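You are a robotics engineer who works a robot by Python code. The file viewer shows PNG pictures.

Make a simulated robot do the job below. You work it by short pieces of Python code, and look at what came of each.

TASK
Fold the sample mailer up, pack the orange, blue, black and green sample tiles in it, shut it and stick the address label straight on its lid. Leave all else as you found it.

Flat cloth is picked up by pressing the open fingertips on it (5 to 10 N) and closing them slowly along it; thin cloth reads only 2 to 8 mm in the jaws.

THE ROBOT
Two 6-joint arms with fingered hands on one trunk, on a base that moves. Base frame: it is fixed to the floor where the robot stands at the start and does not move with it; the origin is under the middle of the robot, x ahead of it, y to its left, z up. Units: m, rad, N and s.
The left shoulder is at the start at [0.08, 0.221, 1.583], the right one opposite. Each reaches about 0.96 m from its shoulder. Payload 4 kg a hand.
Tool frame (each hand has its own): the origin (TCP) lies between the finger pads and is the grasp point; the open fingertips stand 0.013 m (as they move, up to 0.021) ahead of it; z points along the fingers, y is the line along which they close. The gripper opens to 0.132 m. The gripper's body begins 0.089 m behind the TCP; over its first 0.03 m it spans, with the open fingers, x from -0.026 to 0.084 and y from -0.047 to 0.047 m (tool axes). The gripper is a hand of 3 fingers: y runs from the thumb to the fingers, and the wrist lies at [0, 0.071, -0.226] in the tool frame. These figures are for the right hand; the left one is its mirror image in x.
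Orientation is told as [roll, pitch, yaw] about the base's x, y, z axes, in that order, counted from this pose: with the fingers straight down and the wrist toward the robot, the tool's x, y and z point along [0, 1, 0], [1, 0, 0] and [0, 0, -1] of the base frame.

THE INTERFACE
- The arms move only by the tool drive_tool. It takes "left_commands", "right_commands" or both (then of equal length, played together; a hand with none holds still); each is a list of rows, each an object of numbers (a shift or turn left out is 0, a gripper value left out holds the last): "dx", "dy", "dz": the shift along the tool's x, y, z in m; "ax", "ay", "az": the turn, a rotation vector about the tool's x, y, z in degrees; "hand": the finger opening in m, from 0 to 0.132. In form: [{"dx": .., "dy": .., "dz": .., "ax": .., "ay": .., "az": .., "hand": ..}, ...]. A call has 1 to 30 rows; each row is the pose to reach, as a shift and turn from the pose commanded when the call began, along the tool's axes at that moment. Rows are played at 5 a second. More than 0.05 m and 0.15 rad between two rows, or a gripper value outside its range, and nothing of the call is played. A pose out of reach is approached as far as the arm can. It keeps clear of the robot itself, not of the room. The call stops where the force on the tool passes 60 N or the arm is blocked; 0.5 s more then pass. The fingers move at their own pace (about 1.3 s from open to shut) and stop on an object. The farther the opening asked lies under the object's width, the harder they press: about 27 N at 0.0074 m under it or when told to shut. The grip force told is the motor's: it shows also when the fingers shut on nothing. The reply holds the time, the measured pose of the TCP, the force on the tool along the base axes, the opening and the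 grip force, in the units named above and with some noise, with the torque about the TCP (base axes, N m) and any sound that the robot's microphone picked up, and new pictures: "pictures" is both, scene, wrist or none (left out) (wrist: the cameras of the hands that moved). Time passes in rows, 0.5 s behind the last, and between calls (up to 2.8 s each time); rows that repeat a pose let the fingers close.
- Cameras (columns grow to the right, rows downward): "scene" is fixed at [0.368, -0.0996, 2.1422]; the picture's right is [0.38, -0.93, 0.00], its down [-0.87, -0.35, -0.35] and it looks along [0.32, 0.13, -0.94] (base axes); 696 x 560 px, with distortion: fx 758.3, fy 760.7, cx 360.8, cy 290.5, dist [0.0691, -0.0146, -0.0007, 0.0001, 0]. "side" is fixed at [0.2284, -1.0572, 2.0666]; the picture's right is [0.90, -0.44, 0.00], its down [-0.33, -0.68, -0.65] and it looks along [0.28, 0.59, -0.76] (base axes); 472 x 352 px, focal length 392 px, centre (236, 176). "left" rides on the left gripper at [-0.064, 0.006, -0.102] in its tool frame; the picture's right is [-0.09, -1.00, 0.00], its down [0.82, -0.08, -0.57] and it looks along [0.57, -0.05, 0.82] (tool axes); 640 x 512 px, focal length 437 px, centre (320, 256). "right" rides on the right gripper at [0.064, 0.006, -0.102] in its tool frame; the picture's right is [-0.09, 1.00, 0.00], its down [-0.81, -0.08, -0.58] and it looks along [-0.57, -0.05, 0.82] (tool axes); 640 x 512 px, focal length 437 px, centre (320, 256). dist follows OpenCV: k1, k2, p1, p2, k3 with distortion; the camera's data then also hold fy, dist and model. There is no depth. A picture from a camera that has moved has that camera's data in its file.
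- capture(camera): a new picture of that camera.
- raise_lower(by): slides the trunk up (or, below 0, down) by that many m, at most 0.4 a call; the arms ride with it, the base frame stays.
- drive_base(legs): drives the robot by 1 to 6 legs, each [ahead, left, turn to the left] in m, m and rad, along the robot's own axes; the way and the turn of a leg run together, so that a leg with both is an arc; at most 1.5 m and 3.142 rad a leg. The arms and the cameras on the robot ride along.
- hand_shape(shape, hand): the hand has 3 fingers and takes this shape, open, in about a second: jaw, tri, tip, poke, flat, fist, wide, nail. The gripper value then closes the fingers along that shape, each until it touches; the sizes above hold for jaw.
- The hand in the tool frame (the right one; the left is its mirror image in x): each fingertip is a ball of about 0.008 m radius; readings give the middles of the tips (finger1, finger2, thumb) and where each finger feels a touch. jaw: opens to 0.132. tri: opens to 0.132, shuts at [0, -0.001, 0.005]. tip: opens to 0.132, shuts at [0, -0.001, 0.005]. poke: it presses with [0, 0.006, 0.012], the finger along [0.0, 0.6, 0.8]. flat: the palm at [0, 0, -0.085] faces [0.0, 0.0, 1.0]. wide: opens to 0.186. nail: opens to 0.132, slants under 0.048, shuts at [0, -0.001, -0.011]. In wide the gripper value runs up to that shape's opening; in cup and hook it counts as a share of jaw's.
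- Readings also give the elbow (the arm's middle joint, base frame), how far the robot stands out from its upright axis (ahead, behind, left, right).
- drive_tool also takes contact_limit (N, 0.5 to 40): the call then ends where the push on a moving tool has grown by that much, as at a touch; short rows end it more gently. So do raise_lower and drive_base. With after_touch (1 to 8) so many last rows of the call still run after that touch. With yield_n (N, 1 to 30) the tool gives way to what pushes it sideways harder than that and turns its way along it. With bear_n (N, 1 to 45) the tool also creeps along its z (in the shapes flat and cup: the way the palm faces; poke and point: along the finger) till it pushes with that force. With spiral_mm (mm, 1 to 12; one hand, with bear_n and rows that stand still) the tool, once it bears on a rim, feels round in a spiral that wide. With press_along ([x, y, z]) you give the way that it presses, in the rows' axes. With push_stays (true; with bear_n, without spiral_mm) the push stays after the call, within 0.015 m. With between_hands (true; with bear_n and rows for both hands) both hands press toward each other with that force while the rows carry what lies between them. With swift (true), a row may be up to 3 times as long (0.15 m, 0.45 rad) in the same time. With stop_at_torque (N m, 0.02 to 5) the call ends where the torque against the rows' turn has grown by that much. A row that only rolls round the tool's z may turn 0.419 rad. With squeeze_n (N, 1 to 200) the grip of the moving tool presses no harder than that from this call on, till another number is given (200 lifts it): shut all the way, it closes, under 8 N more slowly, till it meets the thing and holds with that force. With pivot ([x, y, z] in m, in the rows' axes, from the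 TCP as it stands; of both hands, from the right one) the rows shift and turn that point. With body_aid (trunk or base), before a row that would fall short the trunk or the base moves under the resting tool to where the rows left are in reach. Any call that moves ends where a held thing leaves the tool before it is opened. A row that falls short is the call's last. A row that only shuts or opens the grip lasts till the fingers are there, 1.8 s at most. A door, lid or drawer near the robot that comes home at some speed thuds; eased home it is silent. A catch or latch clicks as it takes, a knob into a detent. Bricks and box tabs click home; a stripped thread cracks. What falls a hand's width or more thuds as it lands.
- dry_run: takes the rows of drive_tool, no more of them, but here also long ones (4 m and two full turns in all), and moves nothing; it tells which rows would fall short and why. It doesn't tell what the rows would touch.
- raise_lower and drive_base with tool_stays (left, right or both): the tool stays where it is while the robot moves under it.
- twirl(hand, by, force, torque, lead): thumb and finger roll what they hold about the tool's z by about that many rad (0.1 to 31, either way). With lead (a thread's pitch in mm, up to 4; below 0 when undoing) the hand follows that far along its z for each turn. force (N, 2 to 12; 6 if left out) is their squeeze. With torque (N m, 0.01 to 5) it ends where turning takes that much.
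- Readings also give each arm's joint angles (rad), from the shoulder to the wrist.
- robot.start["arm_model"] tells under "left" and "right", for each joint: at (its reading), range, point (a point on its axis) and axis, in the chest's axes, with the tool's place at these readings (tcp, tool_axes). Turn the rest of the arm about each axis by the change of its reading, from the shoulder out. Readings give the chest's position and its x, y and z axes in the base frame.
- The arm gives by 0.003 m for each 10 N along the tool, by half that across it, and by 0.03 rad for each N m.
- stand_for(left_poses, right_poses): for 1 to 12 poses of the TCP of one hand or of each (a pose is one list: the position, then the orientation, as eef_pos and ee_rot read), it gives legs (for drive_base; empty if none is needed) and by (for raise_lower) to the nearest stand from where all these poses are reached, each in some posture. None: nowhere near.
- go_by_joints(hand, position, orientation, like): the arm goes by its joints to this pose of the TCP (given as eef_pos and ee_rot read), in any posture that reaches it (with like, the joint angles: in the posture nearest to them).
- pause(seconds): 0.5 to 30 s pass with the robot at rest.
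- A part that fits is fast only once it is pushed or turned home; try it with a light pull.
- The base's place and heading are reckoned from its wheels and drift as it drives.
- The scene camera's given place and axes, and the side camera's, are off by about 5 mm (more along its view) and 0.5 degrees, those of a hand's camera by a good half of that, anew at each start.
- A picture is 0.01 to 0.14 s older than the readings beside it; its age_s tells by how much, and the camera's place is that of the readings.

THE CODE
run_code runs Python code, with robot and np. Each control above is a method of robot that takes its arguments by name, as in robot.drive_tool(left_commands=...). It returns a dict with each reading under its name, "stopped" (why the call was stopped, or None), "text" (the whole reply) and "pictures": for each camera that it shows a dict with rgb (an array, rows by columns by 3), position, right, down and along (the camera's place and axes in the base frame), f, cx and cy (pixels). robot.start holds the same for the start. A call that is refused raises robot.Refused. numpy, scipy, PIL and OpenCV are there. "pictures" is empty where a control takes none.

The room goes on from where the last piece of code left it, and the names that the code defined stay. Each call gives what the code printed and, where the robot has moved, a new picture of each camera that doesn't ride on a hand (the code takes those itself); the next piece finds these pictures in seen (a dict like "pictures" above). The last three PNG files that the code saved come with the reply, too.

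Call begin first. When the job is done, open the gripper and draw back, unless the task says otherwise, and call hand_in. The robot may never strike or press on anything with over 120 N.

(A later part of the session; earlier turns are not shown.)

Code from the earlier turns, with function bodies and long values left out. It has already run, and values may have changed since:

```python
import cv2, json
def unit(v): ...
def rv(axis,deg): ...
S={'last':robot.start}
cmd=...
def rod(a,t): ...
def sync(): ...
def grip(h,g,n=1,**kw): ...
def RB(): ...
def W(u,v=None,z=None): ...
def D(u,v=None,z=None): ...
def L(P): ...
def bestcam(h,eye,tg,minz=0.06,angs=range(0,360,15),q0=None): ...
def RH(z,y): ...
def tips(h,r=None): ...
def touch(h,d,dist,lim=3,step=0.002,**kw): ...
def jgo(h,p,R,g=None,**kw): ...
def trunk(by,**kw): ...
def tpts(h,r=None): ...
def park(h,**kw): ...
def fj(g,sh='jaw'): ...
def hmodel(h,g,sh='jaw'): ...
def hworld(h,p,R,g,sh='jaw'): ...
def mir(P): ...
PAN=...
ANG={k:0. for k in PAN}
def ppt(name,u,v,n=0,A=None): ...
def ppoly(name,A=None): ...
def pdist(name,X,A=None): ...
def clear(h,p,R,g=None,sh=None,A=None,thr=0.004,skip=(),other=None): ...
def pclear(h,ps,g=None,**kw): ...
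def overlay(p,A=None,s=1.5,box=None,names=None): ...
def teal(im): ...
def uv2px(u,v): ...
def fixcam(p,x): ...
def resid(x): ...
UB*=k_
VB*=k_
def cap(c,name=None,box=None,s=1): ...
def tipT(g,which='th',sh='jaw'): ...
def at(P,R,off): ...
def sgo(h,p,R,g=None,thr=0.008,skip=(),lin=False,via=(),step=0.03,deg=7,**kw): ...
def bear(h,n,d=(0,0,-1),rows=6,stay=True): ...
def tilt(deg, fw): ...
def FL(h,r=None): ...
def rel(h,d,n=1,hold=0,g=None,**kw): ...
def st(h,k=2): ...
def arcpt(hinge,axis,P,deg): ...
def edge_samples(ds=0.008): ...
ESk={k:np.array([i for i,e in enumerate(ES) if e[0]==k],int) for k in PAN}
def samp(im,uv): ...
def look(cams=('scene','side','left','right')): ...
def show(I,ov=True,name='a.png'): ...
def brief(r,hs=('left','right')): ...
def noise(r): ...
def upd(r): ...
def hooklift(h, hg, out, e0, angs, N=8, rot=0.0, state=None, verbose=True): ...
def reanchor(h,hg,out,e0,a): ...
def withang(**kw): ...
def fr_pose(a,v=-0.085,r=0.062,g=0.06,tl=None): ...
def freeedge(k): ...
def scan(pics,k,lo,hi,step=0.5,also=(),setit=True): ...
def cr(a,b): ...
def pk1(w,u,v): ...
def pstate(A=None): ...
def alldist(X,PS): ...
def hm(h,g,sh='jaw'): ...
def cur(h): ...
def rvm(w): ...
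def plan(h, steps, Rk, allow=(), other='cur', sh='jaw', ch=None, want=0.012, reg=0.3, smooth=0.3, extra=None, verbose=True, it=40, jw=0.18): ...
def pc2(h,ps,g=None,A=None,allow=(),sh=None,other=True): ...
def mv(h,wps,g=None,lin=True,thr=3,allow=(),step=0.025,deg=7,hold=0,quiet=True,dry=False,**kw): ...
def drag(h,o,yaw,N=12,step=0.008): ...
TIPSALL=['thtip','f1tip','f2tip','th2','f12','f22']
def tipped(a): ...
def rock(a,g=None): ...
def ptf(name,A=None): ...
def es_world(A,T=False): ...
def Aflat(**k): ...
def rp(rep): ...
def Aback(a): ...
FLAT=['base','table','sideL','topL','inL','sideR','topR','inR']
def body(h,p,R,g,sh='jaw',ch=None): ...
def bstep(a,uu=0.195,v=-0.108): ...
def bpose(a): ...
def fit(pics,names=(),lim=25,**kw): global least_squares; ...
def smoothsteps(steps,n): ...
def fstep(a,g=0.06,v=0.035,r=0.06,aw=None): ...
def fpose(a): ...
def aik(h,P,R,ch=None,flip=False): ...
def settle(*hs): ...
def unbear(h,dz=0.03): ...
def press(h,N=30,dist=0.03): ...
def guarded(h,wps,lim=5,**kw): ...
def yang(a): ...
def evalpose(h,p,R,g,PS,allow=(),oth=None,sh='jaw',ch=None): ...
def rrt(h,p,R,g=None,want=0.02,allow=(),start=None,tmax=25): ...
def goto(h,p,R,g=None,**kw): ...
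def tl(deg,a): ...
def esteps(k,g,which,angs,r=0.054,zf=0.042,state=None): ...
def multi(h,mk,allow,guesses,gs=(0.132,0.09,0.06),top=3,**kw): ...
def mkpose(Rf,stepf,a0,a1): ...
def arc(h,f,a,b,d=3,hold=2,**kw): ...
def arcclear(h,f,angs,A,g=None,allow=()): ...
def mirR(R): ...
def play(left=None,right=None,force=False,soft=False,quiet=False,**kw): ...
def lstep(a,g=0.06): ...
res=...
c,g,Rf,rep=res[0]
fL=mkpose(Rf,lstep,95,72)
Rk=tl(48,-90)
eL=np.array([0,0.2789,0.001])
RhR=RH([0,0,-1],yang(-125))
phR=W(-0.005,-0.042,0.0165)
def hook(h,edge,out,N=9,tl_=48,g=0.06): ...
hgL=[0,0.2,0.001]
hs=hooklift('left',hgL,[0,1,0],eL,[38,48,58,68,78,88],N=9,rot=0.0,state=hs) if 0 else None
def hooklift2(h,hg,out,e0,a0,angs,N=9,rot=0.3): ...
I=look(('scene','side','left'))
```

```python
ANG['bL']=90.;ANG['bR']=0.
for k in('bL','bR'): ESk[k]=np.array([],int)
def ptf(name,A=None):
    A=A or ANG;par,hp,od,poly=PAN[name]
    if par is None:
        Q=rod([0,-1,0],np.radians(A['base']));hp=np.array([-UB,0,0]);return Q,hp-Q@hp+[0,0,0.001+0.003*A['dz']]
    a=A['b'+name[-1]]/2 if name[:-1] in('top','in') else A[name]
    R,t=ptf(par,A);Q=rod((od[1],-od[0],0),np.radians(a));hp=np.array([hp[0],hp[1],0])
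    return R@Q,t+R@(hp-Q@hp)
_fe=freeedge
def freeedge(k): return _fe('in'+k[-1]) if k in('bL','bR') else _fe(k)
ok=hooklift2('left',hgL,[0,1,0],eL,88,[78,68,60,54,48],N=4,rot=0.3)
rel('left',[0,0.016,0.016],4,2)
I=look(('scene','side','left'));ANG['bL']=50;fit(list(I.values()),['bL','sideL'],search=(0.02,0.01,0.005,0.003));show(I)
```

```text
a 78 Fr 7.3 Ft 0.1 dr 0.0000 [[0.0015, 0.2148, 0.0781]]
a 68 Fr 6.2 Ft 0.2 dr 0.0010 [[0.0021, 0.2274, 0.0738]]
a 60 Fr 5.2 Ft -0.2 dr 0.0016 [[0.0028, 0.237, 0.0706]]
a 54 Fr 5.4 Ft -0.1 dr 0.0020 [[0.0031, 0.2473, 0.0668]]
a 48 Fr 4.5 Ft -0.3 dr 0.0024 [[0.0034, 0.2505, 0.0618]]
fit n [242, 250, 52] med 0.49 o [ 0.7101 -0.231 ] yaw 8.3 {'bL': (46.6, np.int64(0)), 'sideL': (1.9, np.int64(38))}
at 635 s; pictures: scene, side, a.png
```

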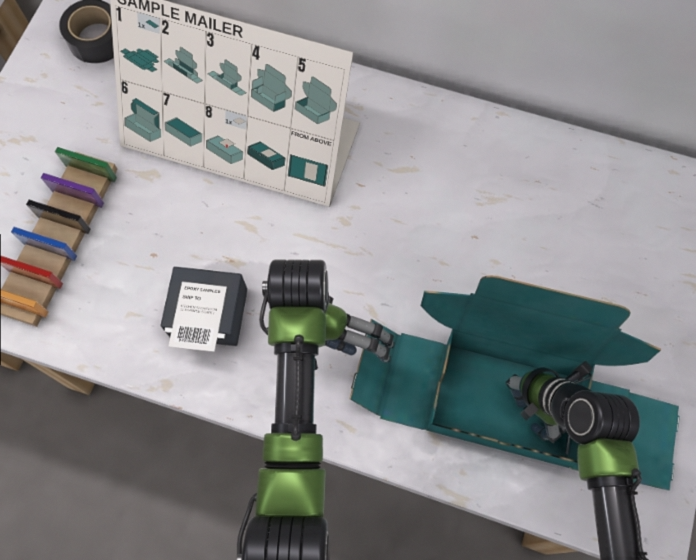

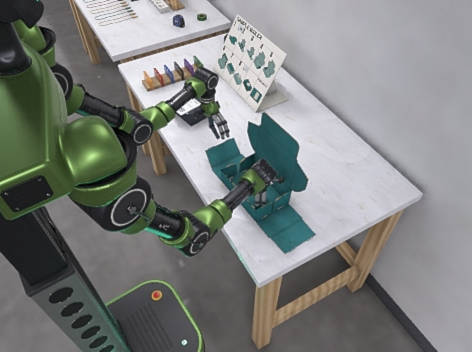

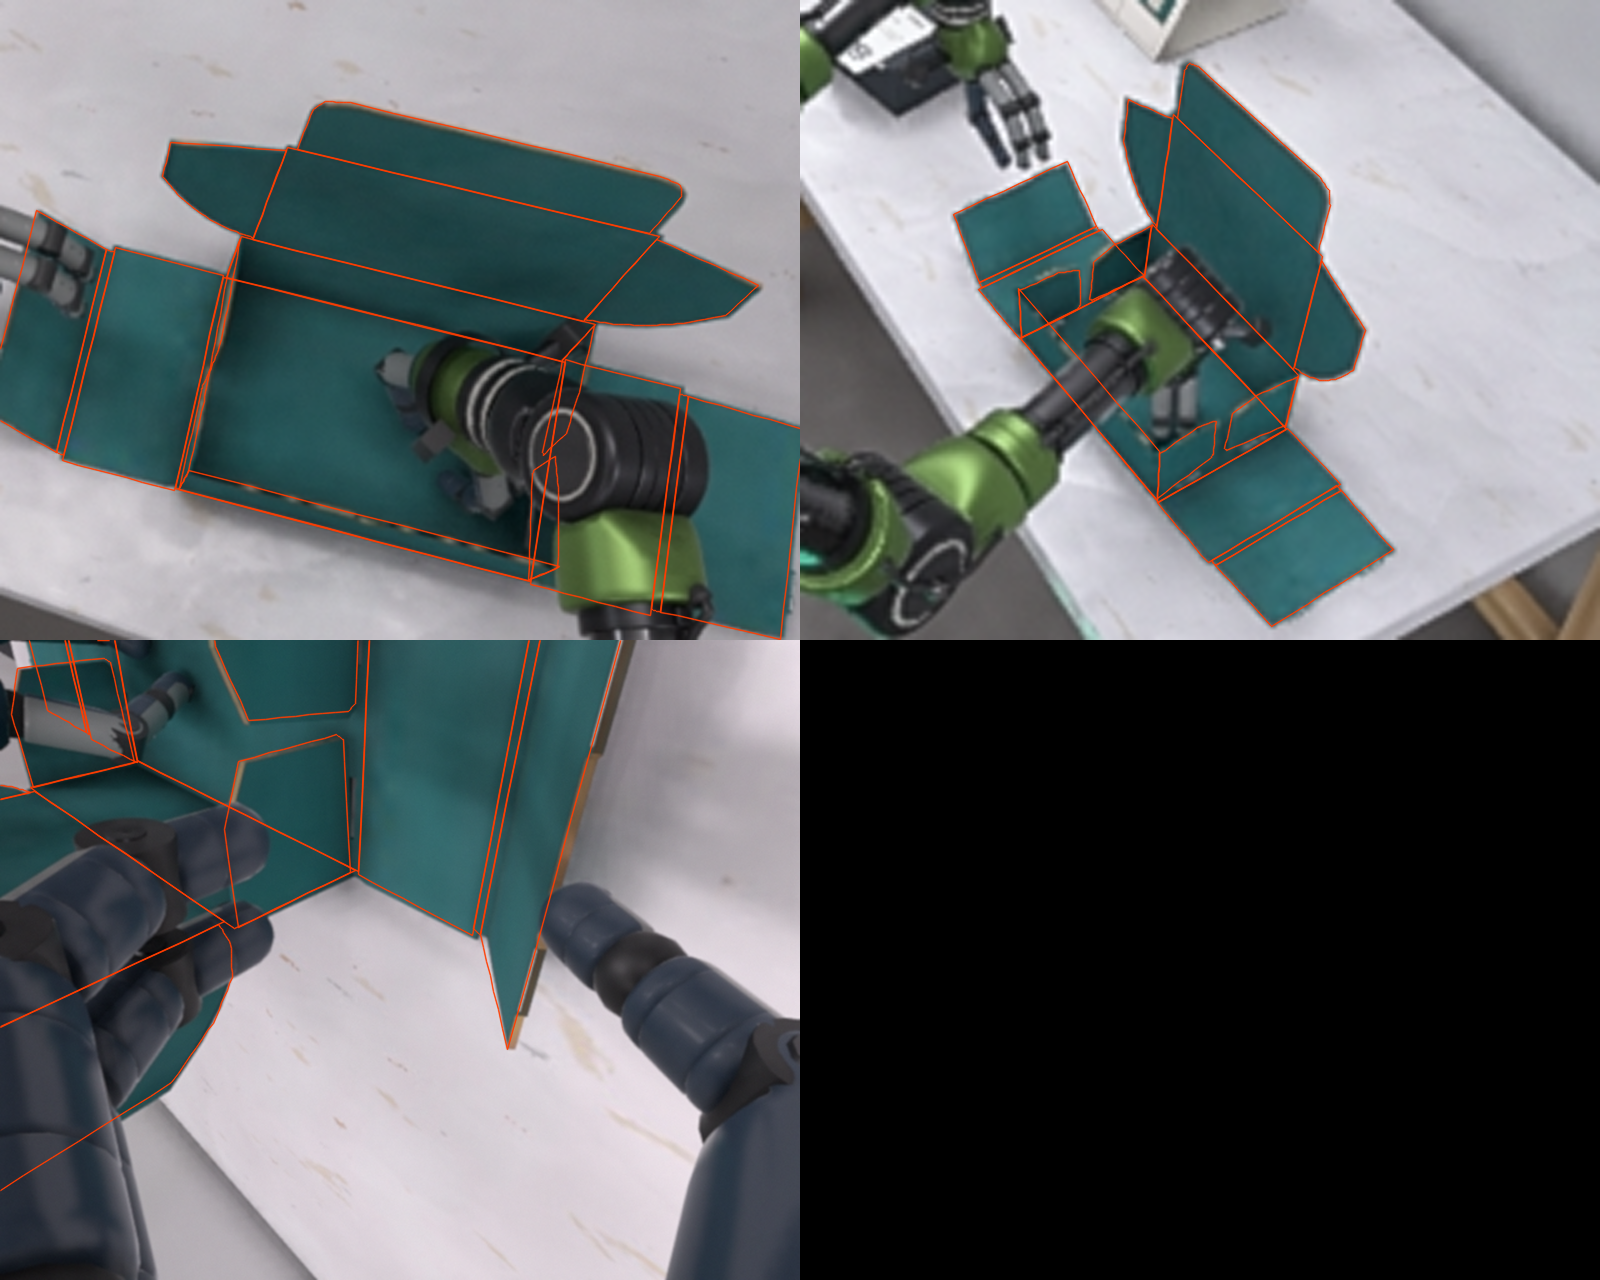

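```python
ANG['sideL']=0;ANG['bL']=48
def sstep(a,g,n='L',fv=0.238):
    s=1 if n=='L' else -1;b0=ANG['b'+n];A=withang(**{'side'+n:max(a,0),'b'+n:b0+np.interp(a,[0,15,70],[0,8,16])})
    return (ppt('in'+n,0,s*fv,-0.009,A)+(np.array([0,-s*a*0.001,0]) if a<0 else 0),tipT(g),g,A)
alS=lambda n:[(['in'+n,'top'+n],['thtip'],0.03),(['in'+n],['th2'],0.009),(['table'],['thtip','th2','th1'],0.004)]
res=multi('left',lambda g:[sstep(a,g) for a in np.linspace(-25,70,9)],alS('L'),[[tl(70,-90),tl(60,-90)]],gs=(0.132,0.11),extra=lambda R,s,t:3*(R[:,2]@D(1,0,0)))
c,g,Rf,rep=res[0];rp(rep);fS=mkpose(Rf,lambda a,g=g:sstep(a,g),-25,70)
print(arcclear('left',fS,range(10,35,5),withang(sideL=38,bL=52),g))
```

```text
cost 0.01 g 0.110 worst (11.2, 'inL', 'th2', 2) joint (0.18, 3) [(array([ 0.  , -0.97, -0.25]), array([-0.18, -0.25,  0.95])), (array([-0.  , -0.97, -0.25]), array([-0.09, -0.25,  0.96]))]
cost 0.03 g 0.132 worst (10.9, 'inL', 'th2', 2) joint (0.18, 3) [(array([ 0.  , -0.99, -0.14]), array([-0.32, -0.14,  0.94])), (array([-0.  , -1.  , -0.09]), array([-0.18, -0.09,  0.98]))]
[(19.6, 'table', 'thtip', 0.18, 3), (19.6, 'table', 'thtip', 0.21, 3), (11.2, 'inL', 'th2', 0.25, 3), (11.4, 'inL', 'th2', 0.43, 3), (12.3, 'inL', 'th2', 0.38, 5), (12.8, 'inL', 'th2', 0.34, 5), (13.0, 'inL', 'th2', 0.31, 5), (13.0, 'inL', 'th2', 0.3, 5), (12.6, 'inL', 'th2', 0.3, 5)]
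(7.6, 'inL', 'thtip', 4)
at 635 s; pictures: none, as the robot has not moved
```

```python
goto('left',*fS(-25),g)
arc('left',fS,-25,20,2.5);st('left');arc('left',fS,20,45,2.5);st('left');arc('left',fS,45,70,2.5);st('left')
ANG0=dict(ANG);ANG.update(sstep(70,g)[3]);I=look();fit([I['scene'],I['side'],I['left']],['bL','sideL']);show(I)
```

```text
tip [-0.0029  0.2139  0.0629] F [ 0.1  0.9 -0.6] touch [None, None, [-0.0034, 0.2065, 0.0631]]  []
  tip [-0.0033  0.1749  0.0978] F [0.4 1.7 0.1] touch [None, None, [-0.0078, 0.1688, 0.0885]]  []
  tip [-0.0018  0.1257  0.1135] F [-0.1  0.7  1.1] touch [None, None, [-0.0056, 0.12, 0.1043]]  []
fit n [233, 299, 37] med 0.49 o [ 0.71   -0.2327] yaw 8.33 {'bL': (68.1, np.int64(0)), 'sideL': (57.9, np.int64(48))}
at 649 s; pictures: scene, side, a.png
```

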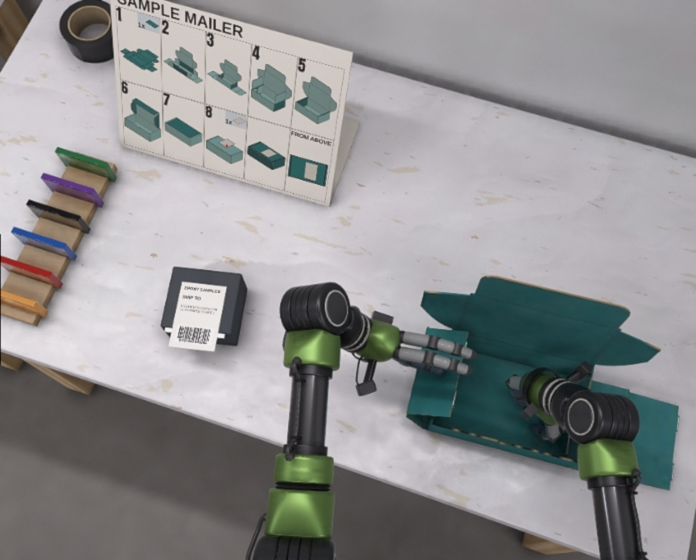

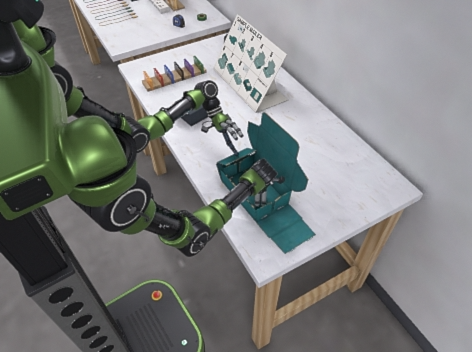

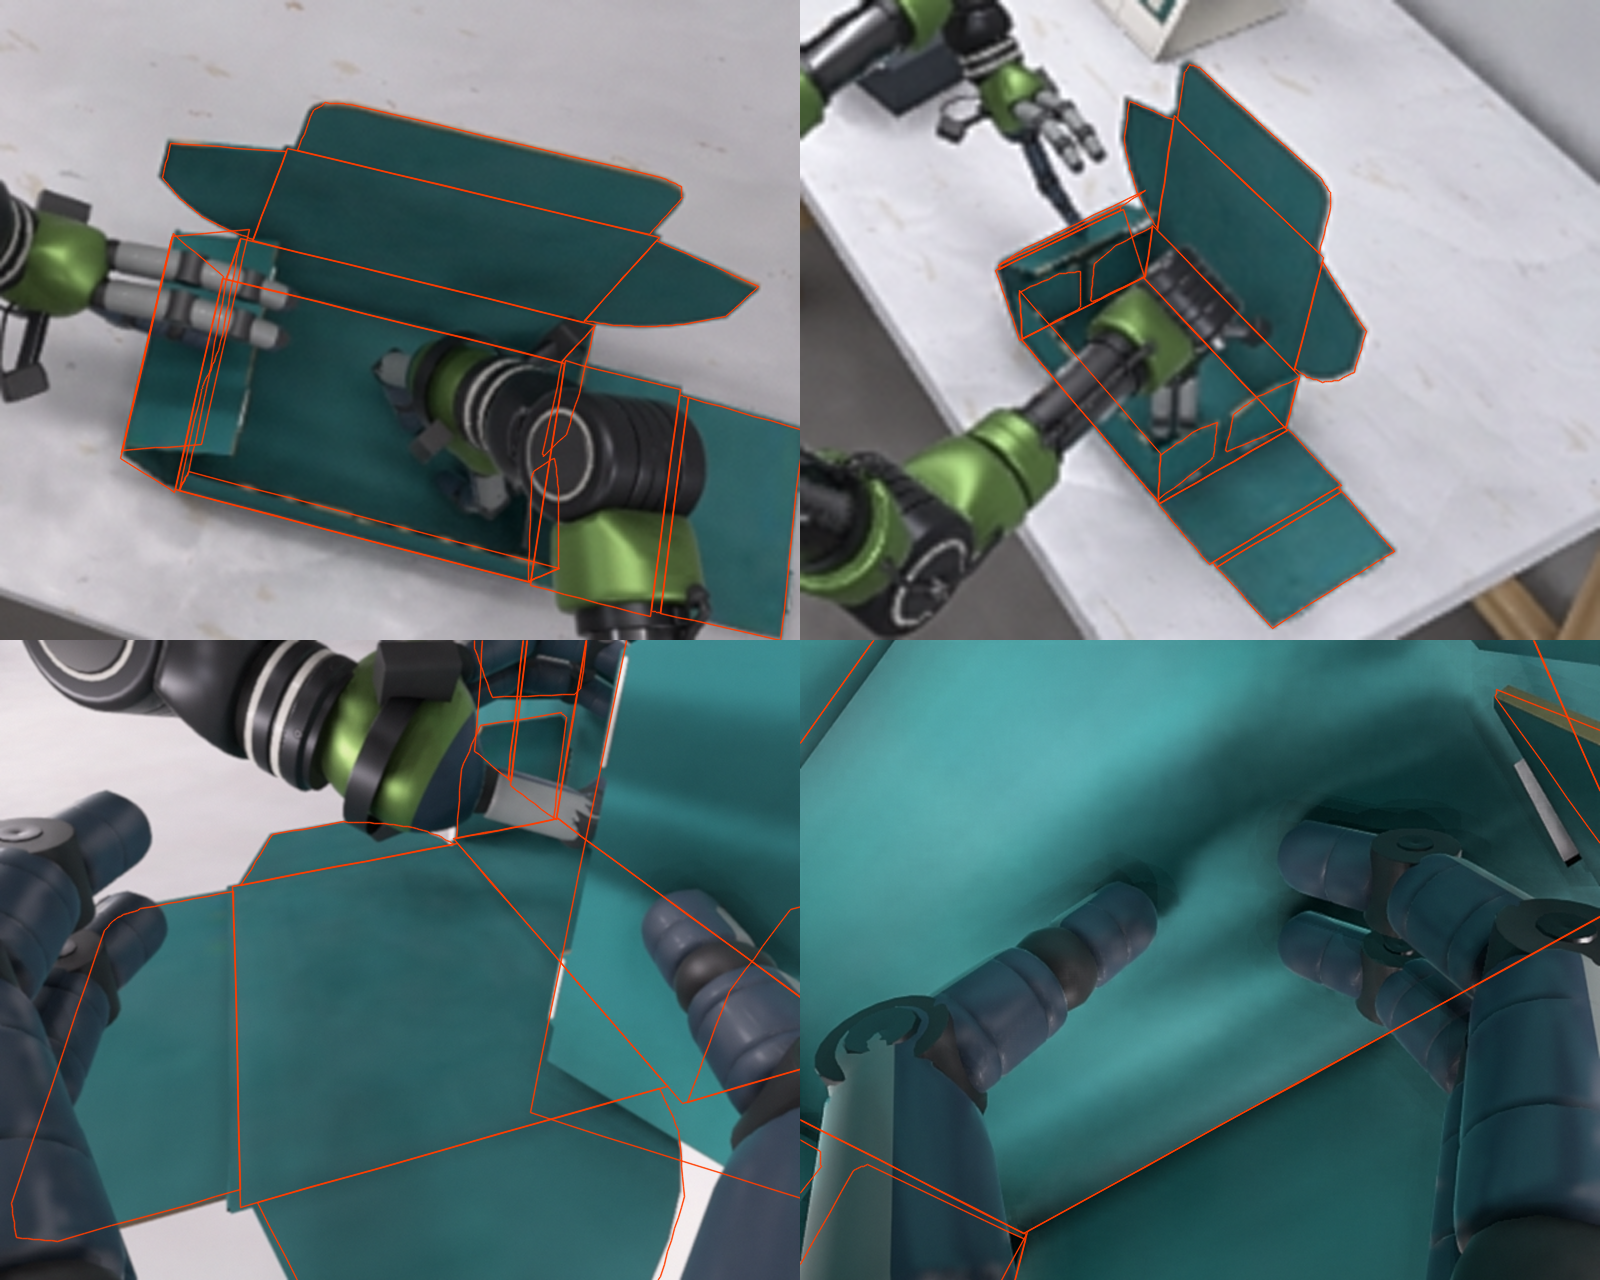

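```python
scan([I['scene'],I['left']],'bL',60,110)
ANG_b=dict(ANG);ANG.update(ANG0)
arc('left',fS,70,15,3);rel('left',[0,0.025,-0.005],3,2);st('left')
ANG.update(sideL=30,bL=55);I=look();fit([I['scene'],I['side'],I['left']],['bL','sideL'],search=(0.02,0.012,0.006,0.003));show(I)
```

```text
scan bL 80.0 [(86.0, 0.06), (79.5, 0.15)]
  tip [-0.0011  0.2416  0.0491] F [-0.1 -0.2 -0.3] touch [None, None, None]  []
fit n [257, 250, 61] med 0.5 o [ 0.7099 -0.2306] yaw 8.21 {'bL': (56.4, np.int64(0)), 'sideL': (32.2, np.int64(42))}
at 655 s; pictures: scene, side, a.png
```

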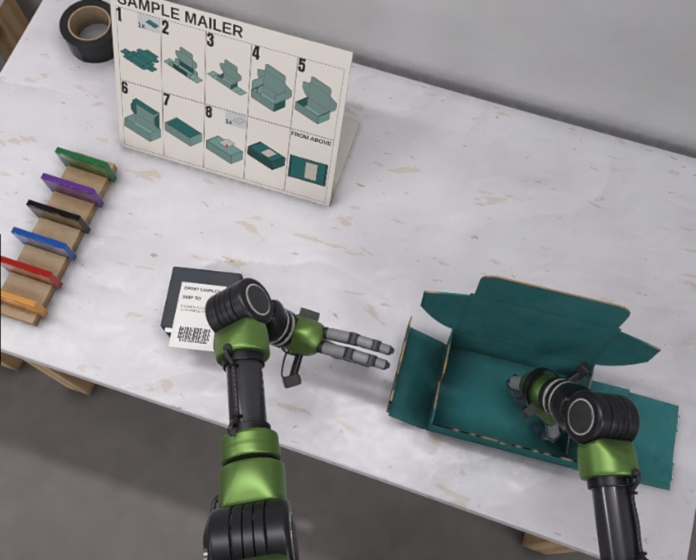

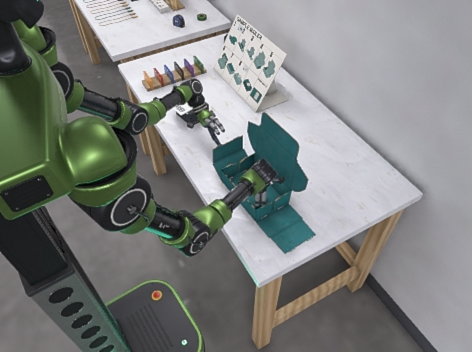

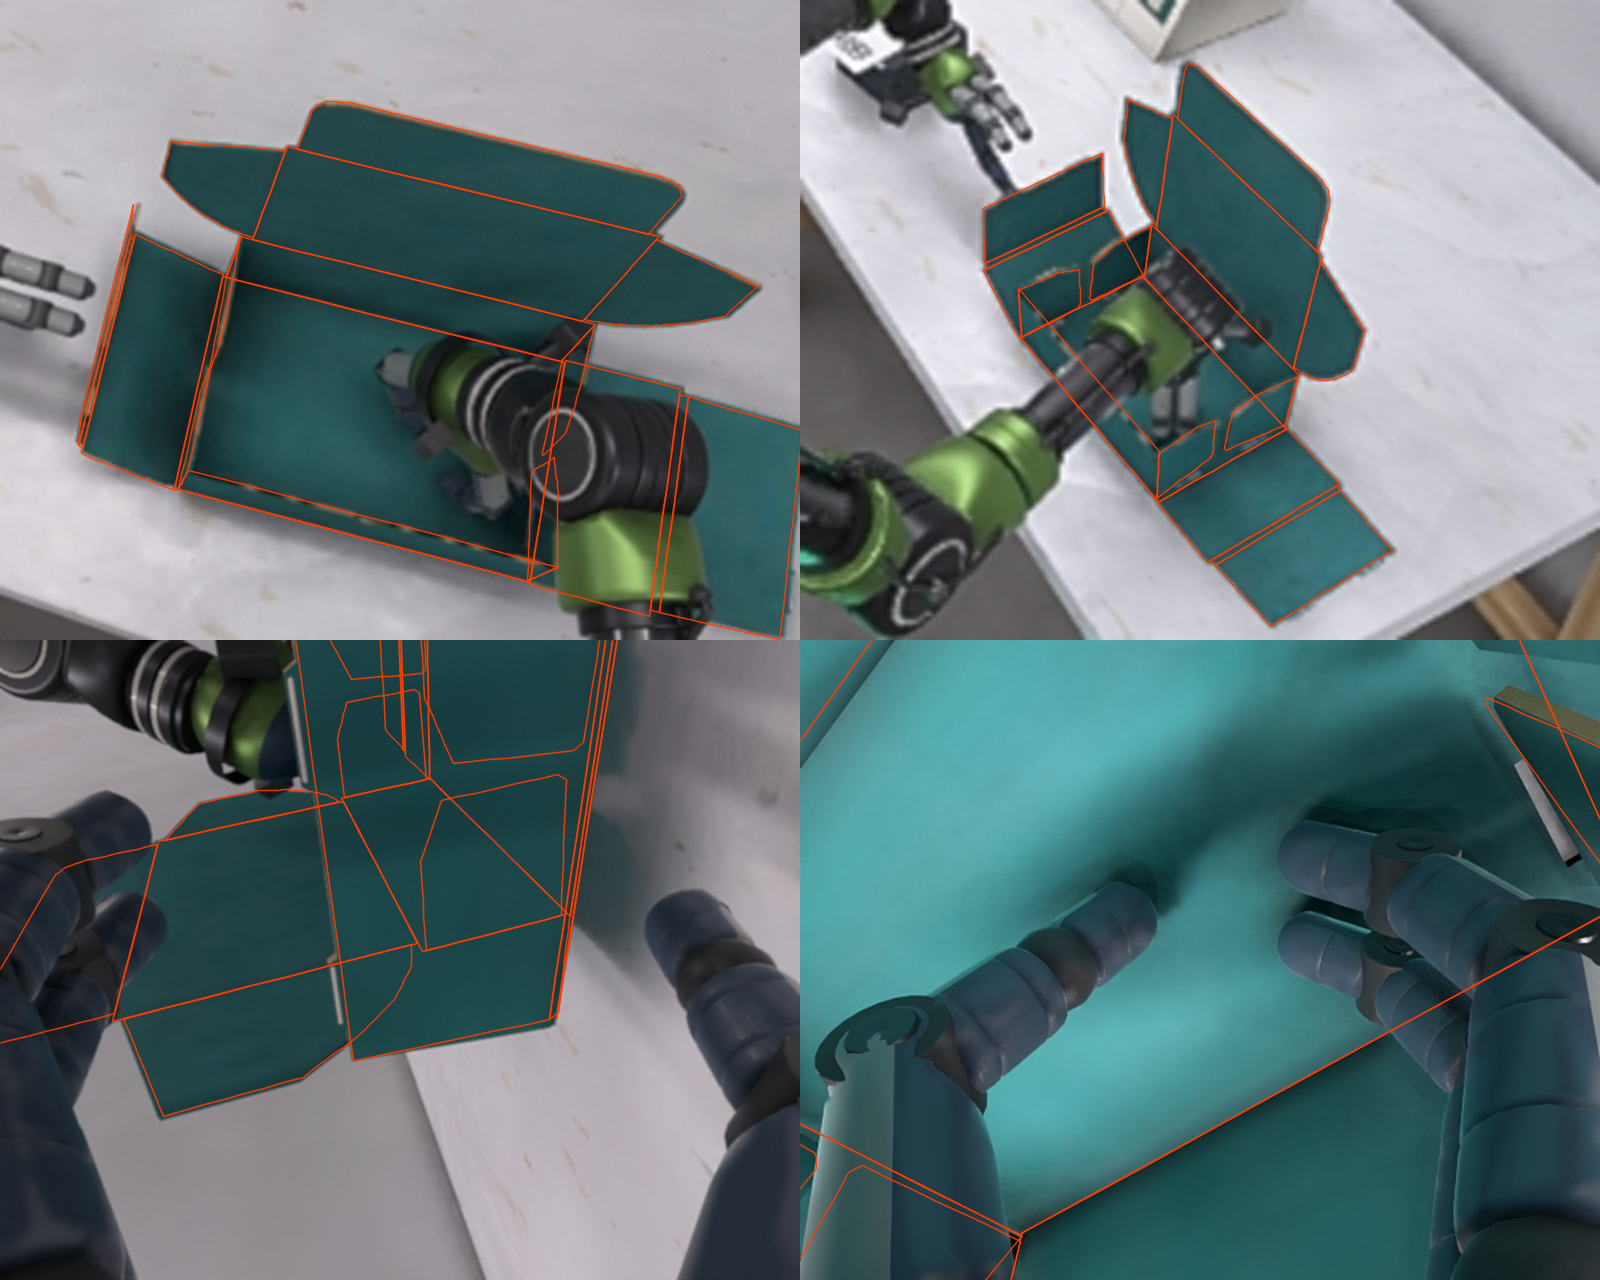

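```python
def wstep(a,g,n='L',r=0.052):
    s=1 if n=='L' else -1;A=withang(**{'side'+n:a});A2=withang(**{'side'+n:max(a,ANG['side'+n])})
    return (ppt('side'+n,0,s*(VB+r),-0.009,A),tipT(g),g,A2)
alW=lambda n:[(['side'+n],['thtip'],0.03),(['side'+n,'top'+n],['th2'],0.009),(['table'],['thtip','th2','th1'],0.006),(['ef'+n,'eb'+n],['thtip','th2'],0.03)]
res=multi('left',lambda g:[wstep(a,g) for a in np.linspace(26,90,9)],alW('L'),[[tl(78,-90),tl(62,-90)]],gs=(0.132,),extra=lambda R,s,t:[4*(R[:,2]@D(1,0,0)),4*(R[:,1]@D(1,0,0))*t])
c,g,RfW,rep=res[0];rp(rep)
def roll(b,n='L',dv=0.0):
    s=1 if n=='L' else -1;A=withang(**{'side'+n:90,'b'+n:min(b,180)})
    T=np.array([0,s*(VB+0.009+dv),np.interp(b,[56,110,180],[0.053,0.05,0.038])]);rf=np.interp(b,[56,135,180],[0.05,0.05,0.043])
    F=ppt('in'+n,0,s*(0.2027+rf),-0.009,A);d=F-T;g=np.linalg.norm(d)-0.0165;y=unit(d);z=np.cross([s,0,0],y);z=z if z[2]<0 else -z
    R=RH(z,y);return (at(T,R,tipT(max(g,0.004))),R,max(g,0.0)),A
oth=body('right',*cur('right'))[:2]
for b in(45,56,70,90,110,135,155,170,180):
    (p,R,gg),A=roll(b);d,w,q,mg=evalpose('left',p,R,gg,pstate(A),[(['sideL','inL','efL','ebL','topL'],TIPSALL,0.03)],oth);print(b,round(gg,3),(R[:,2]@RB()).round(2),w,mg.min().round(2))
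```

```text
cost 0.46 g 0.132 worst (7.9, 'topL', 'th1', 1) joint (0.17, 3) [(array([ 0.04, -1.  ,  0.01]), array([-0.29, -0.01,  0.96])), (array([-0.01, -1.  , -0.04]), array([ 0.04, -0.04,  1.  ]))]
[(12.6, 'topL', 'th1', 0.17, 3), (7.9, 'topL', 'th1', 0.2, 3), (10.0, 'sideL', 'th2', 0.23, 3), (10.7, 'sideL', 'th2', 0.24, 3), (11.2, 'sideL', 'th2', 0.25, 3), (11.8, 'sideL', 'th2', 0.25, 3), (12.2, 'sideL', 'th2', 0.23, 3), (12.6, 'sideL', 'th2', 0.21, 3), (12.9, 'sideL', 'th2', 0.18, 3)]
45 0.067 [ 0.   -0.88 -0.48] (28.5, 'inL', 'f11') 0.41
56 0.065 [-0.   -0.81 -0.59] (27.8, 'sideL', 'th1') 0.39
70 0.063 [ 0.   -0.71 -0.7 ] (26.5, 'sideL', 'th1') 0.36
90 0.059 [ 0.   -0.54 -0.84] (23.9, 'sideL', 'th1') 0.32
110 0.052 [ 0.   -0.34 -0.94] (20.2, 'sideL', 'th1') 0.29
135 0.04 [-0.   -0.11 -0.99] (14.8, 'sideL', 'th1') 0.28
155 0.026 [ 0.    0.02 -1.  ] (12.3, 'sideL', 'th1') 0.28
170 0.015 [-0.    0.09 -1.  ] (10.4, 'other', 'body') 0.28
180 0.008 [ 0.   0.1 -1. ] (12.0, 'other', 'body') 0.28
at 655 s; pictures: none, as the robot has not moved
```

```python
fW=mkpose(RfW,lambda a:wstep(a,0.132),26,90)
p,R=fW(26)
goto('left',p+D(0,0.035,0.004),R,0.132)
mv('left',[(p,R)],step=0.008,allow=alW('L'))
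arc('left',fW,26,60,2.5);st('left');arc('left',fW,60,80,2);st('left');arc('left',fW,80,89,1.5);st('left')
ANG['sideL']=89;I=look();scan([I['scene'],I['left']],'bL',40,80);show(I)
```

```text
tip [0.0003 0.1515 0.0391] F [-0.6  1.5 -1.3] touch [None, None, [-0.0005, 0.1443, 0.0435]]  []
  tip [-0.0005  0.1375  0.0482] F [ 0.5  2.  -0.9] touch [None, None, [-0.0004, 0.1287, 0.0501]]  []
  tip [-0.0015  0.1287  0.0515] F [-0.   2.  -0.7] touch [None, None, [-0.0013, 0.1211, 0.0515]]  []
scan bL 57.5 [(56.5, 0.09), (58.0, 0.12)]
at 668 s; pictures: scene, side, a.png
```

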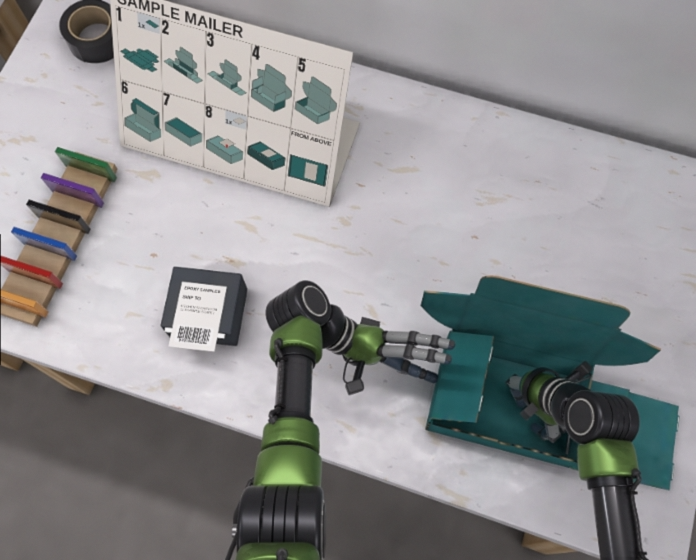

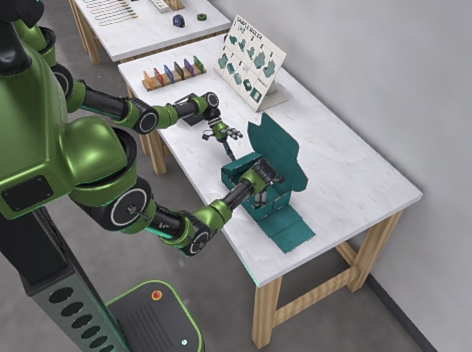

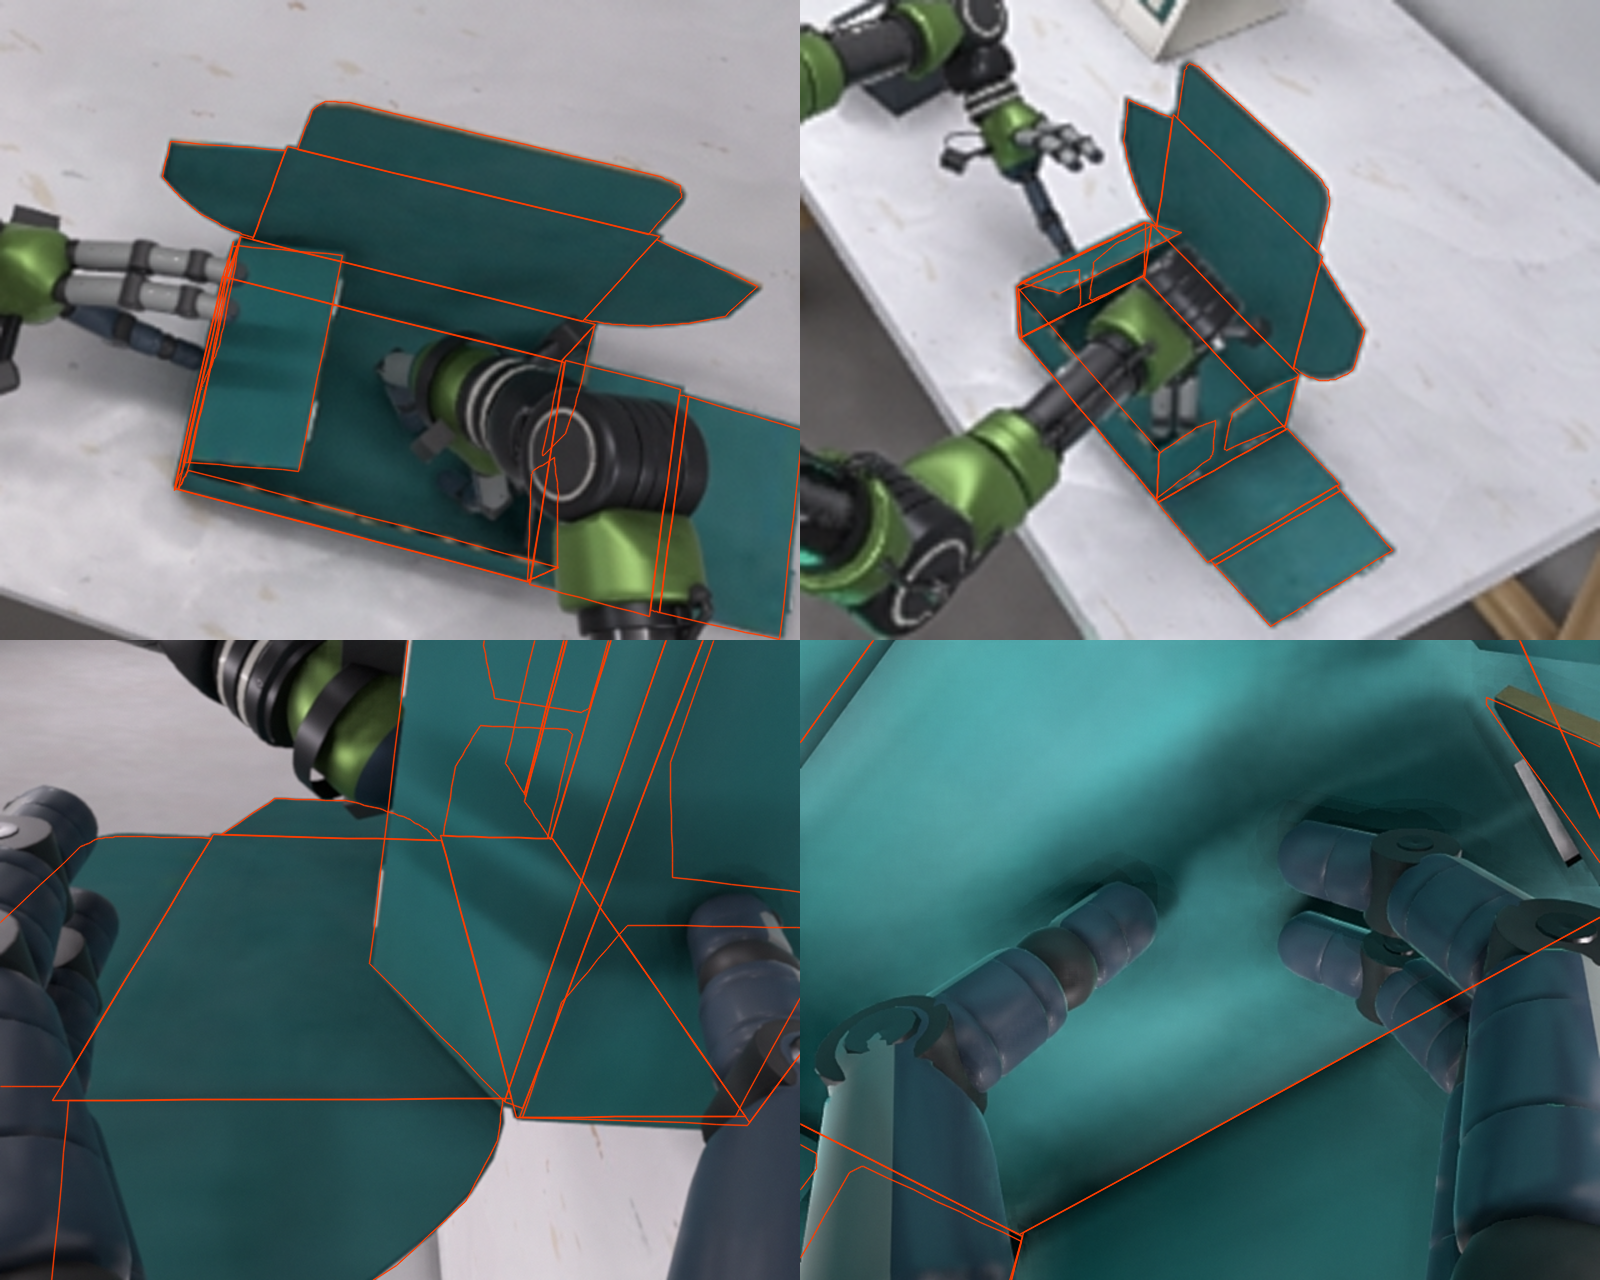

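```python
def thumbmove(h,T0,R0_,g0,T1,R1_,g1,n=20):
    w=cv2.Rodrigues(R1_@R0_.T)[0].ravel();ps=[]
    for t in np.arange(1,n+1)/n:
        R=rvm(w*t)@R0_;g=g0+(g1-g0)*t;ps.append((at(T0+(T1-T0)*t,R,tipT(g)),R,g))
    return ps
def thumbat(h,g): return L(cmd[h][0]+cmd[h][1]@tipT(g))
(p1,R1,g1),A=roll(42,dv=0.002);T1=L(p1+R1@tipT(g1));print(T1,thumbat('left',0.132))
ps=thumbmove('left',thumbat('left',0.132),cmd['left'][1],0.132,T1,R1,g1,22)
play(left=ps+[ps[-1]]*3,quiet=True,squeeze_n=20);st('left');print(tips('left')[:2])
fR=lambda b:roll(b,dv=0.0015)[0]
for a,b in((42,70),(70,95),(95,125)):
    arc('left',fR,a,b,3,hold=3);print(b,S['last']['left_finger_gap'],round(fR(b)[2],4),S['last']['left_grip_force'],end='');st('left')
ANG['bL']=125;I=look();scan([I['scene'],I['left']],'bL',100,150);show(I)
```

```text
[0.     0.1302 0.053 ] [-0.      0.1291  0.0528]
  tip [-0.0005  0.129   0.0502] F [-0.   1.4  0.3] touch [None, None, [-0.0006, 0.1207, 0.0496]]  []
[[-0.0128  0.0876  0.1253]
 [ 0.0118  0.0874  0.1263]]
70 0.0647 0.0645 0.1  tip [-0.      0.128   0.0519] F [-0.1  2.5  1.8] touch [[-0.0124, 0.0625, 0.1024], None, [0.0003, 0.12, 0.0527]]  []
95 0.0593 0.0584 0.0  tip [-0.0002  0.1286  0.0501] F [0.2 2.4 2.4] touch [[-0.012, 0.0639, 0.0805], [0.0103, 0.0635, 0.0788], [-0.0001, 0.1222, 0.0517]]  []
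125 0.0471 0.0466 0.9  tip [-0.      0.1273  0.0474] F [0.  2.7 2.6] touch [[-0.0128, 0.0703, 0.0515], [0.0107, 0.0708, 0.0521], [-0.0005, 0.1203, 0.047]]  []
scan bL 127.0 [(135.5, 0.03), (127.0, 0.05)]
at 682 s; pictures: scene, side, a.png
```

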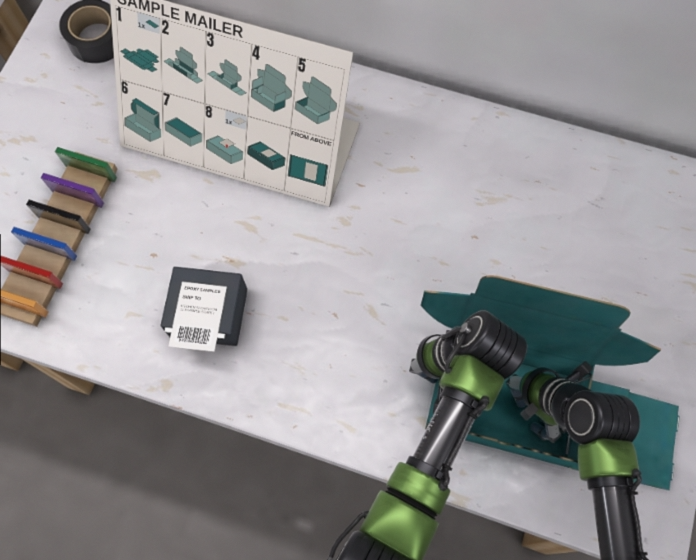

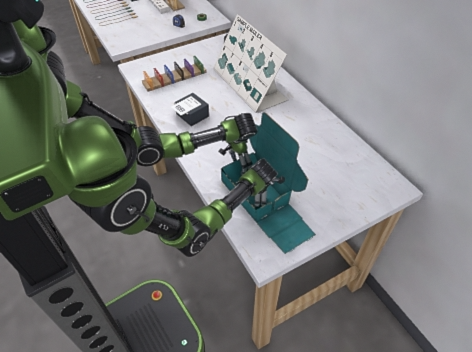

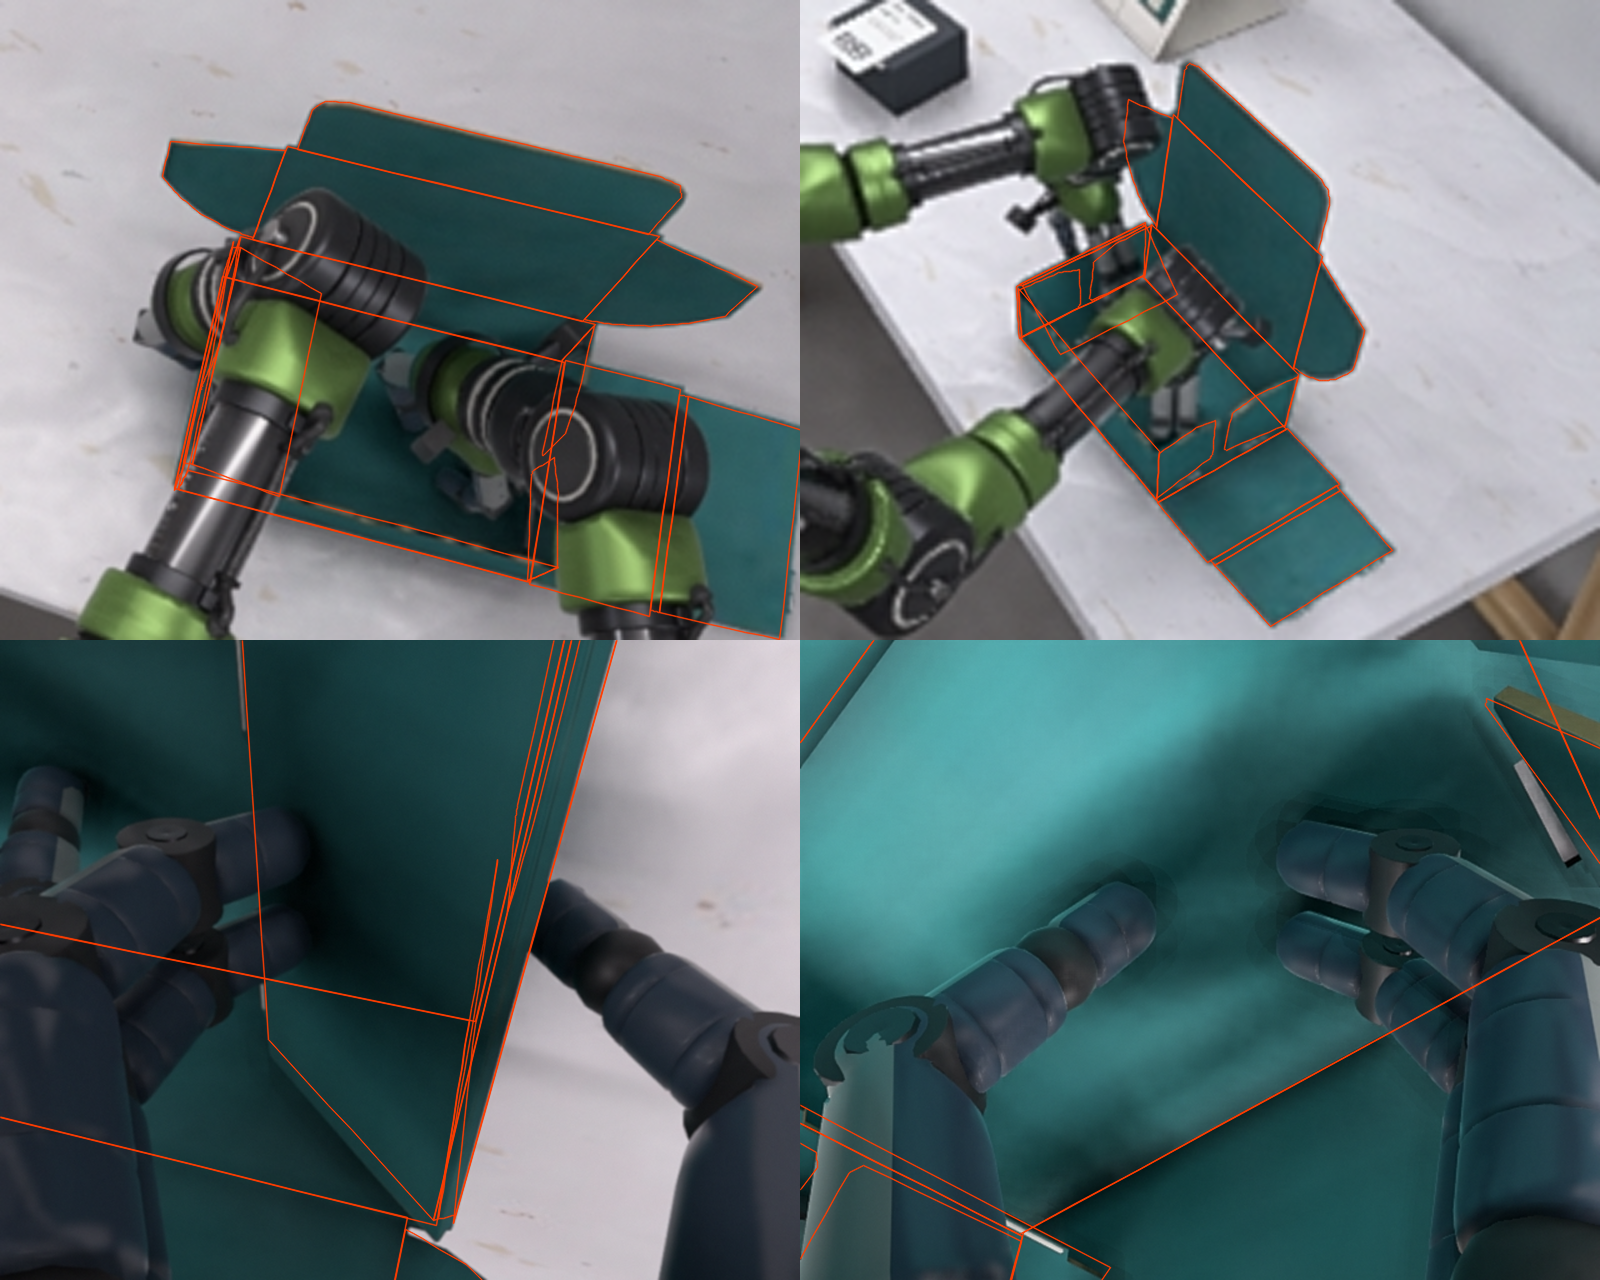

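```python
for a,b in((125,145),(145,160),(160,170),(170,180)):
    r=arc('left',fR,a,b,2.5,hold=3);print(b,r['left_finger_gap'],round(fR(b)[2],4),r['left_grip_force'],end='');st('left')
    if np.abs(FL('left')).max()>15: break
print(r['text'])
ANG['bL']=175;I=look();show(I,False)
```

```text
145 0.0341 0.0348 1.1  tip [-0.002   0.1279  0.0431] F [-0.3  4.   2.7] touch [[-0.0142, 0.0843, 0.0401], [0.0088, 0.084, 0.0398], [-0.0018, 0.1207, 0.0438]]  []
160 0.0239 0.0241 3.4  tip [0.0002 0.1279 0.0436] F [-0.1  2.1  2.7] touch [[-0.013, 0.0961, 0.038], [0.0104, 0.0973, 0.0387], [-0.0003, 0.12, 0.0429]]  []
170 0.0193 0.0166 11.8  tip [-0.0004  0.126   0.0407] F [-1.1  2.5  1.3] touch [[-0.0128, 0.1038, 0.0363], [0.0102, 0.1039, 0.0368], [-0.0009, 0.1211, 0.0401]]  []
180 0.0188 0.009 20.4  tip [-0.001   0.1269  0.0406] F [-1.  -1.5  2.7] touch [[-0.0133, 0.1058, 0.0346], [0.0098, 0.1065, 0.0343], [-0.0015, 0.1202, 0.0397]]  []
time_s: 690.7
left_eef_pos: [0.6926, -0.1202, 0.8997]
left_ee_rot: [0.003, 0.09, -1.431]
left_force: [-1.2, -1.9, 3.9]
left_mean force: [-0.81, -1.59, 2.7]
left_torque: [0.01, 0.0, 0.01]
left_finger_gap: 0.0188
left_grip_force: 20.4
left_shape: jaw
left_fingertips: [[-0.012, 0.0117, 0.0039], [0.0114, 0.0115, 0.0029], [0.0003, -0.0151, 0.0005]]
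left_touch: [[-0.0119, 0.0065, 0.0045], [0.0112, 0.0057, 0.0049], [-0.0002, -0.0084, 0.0008]]
left_joint angles: [-0.347, 0.564, 0.0, 0.922, -0.75, -1.735, -1.278]
left_elbow: [0.3742, -0.146, 1.1865]
right_eef_pos: [0.7112, -0.2742, 0.8743]
right_ee_rot: [0.007, 0.003, -2.041]
right_force: [-5.1, -3.5, 28.8]
right_mean force: [-4.96, -3.49, 29.2]
right_still pressing with: 30
right_torque: [-0.41, 0.3, -0.03]
right_finger_gap: 0.0357
right_grip_force: 2.7
right_shape: jaw
right_fingertips: [[0.011, 0.0235, 0.0022], [-0.0126, 0.0243, 0.003], [0.0001, -0.0205, 0.0023]]
right_touch: [[0.0104, 0.0229, 0.0132], [-0.0121, 0.0219, 0.0128], [-0.0015, -0.0207, 0.0124]]
right_joint angles: [-0.255, 0.344, 0.0, 1.215, 0.485, -1.033, 2.32]
right_elbow: [0.3652, -0.4755, 1.1434]
left joints allow a turn about the tool's z of: [1.571, -4.363]
trunk travel left (down, up): [-0.735, 0.105]
robot x, y, heading: [0.1002, -0.3362, 0.162]
stands out: [0.683, 0.29, 0.312, 0.309]
chest position: [0.1025, -0.3358, 1.4824]
chest axes: [[0.9868, 0.1622, 0.001], [-0.1622, 0.9868, 0.0005], [-0.0009, -0.0007, 1.0]]
at 691 s; pictures: scene, side, a.png
```

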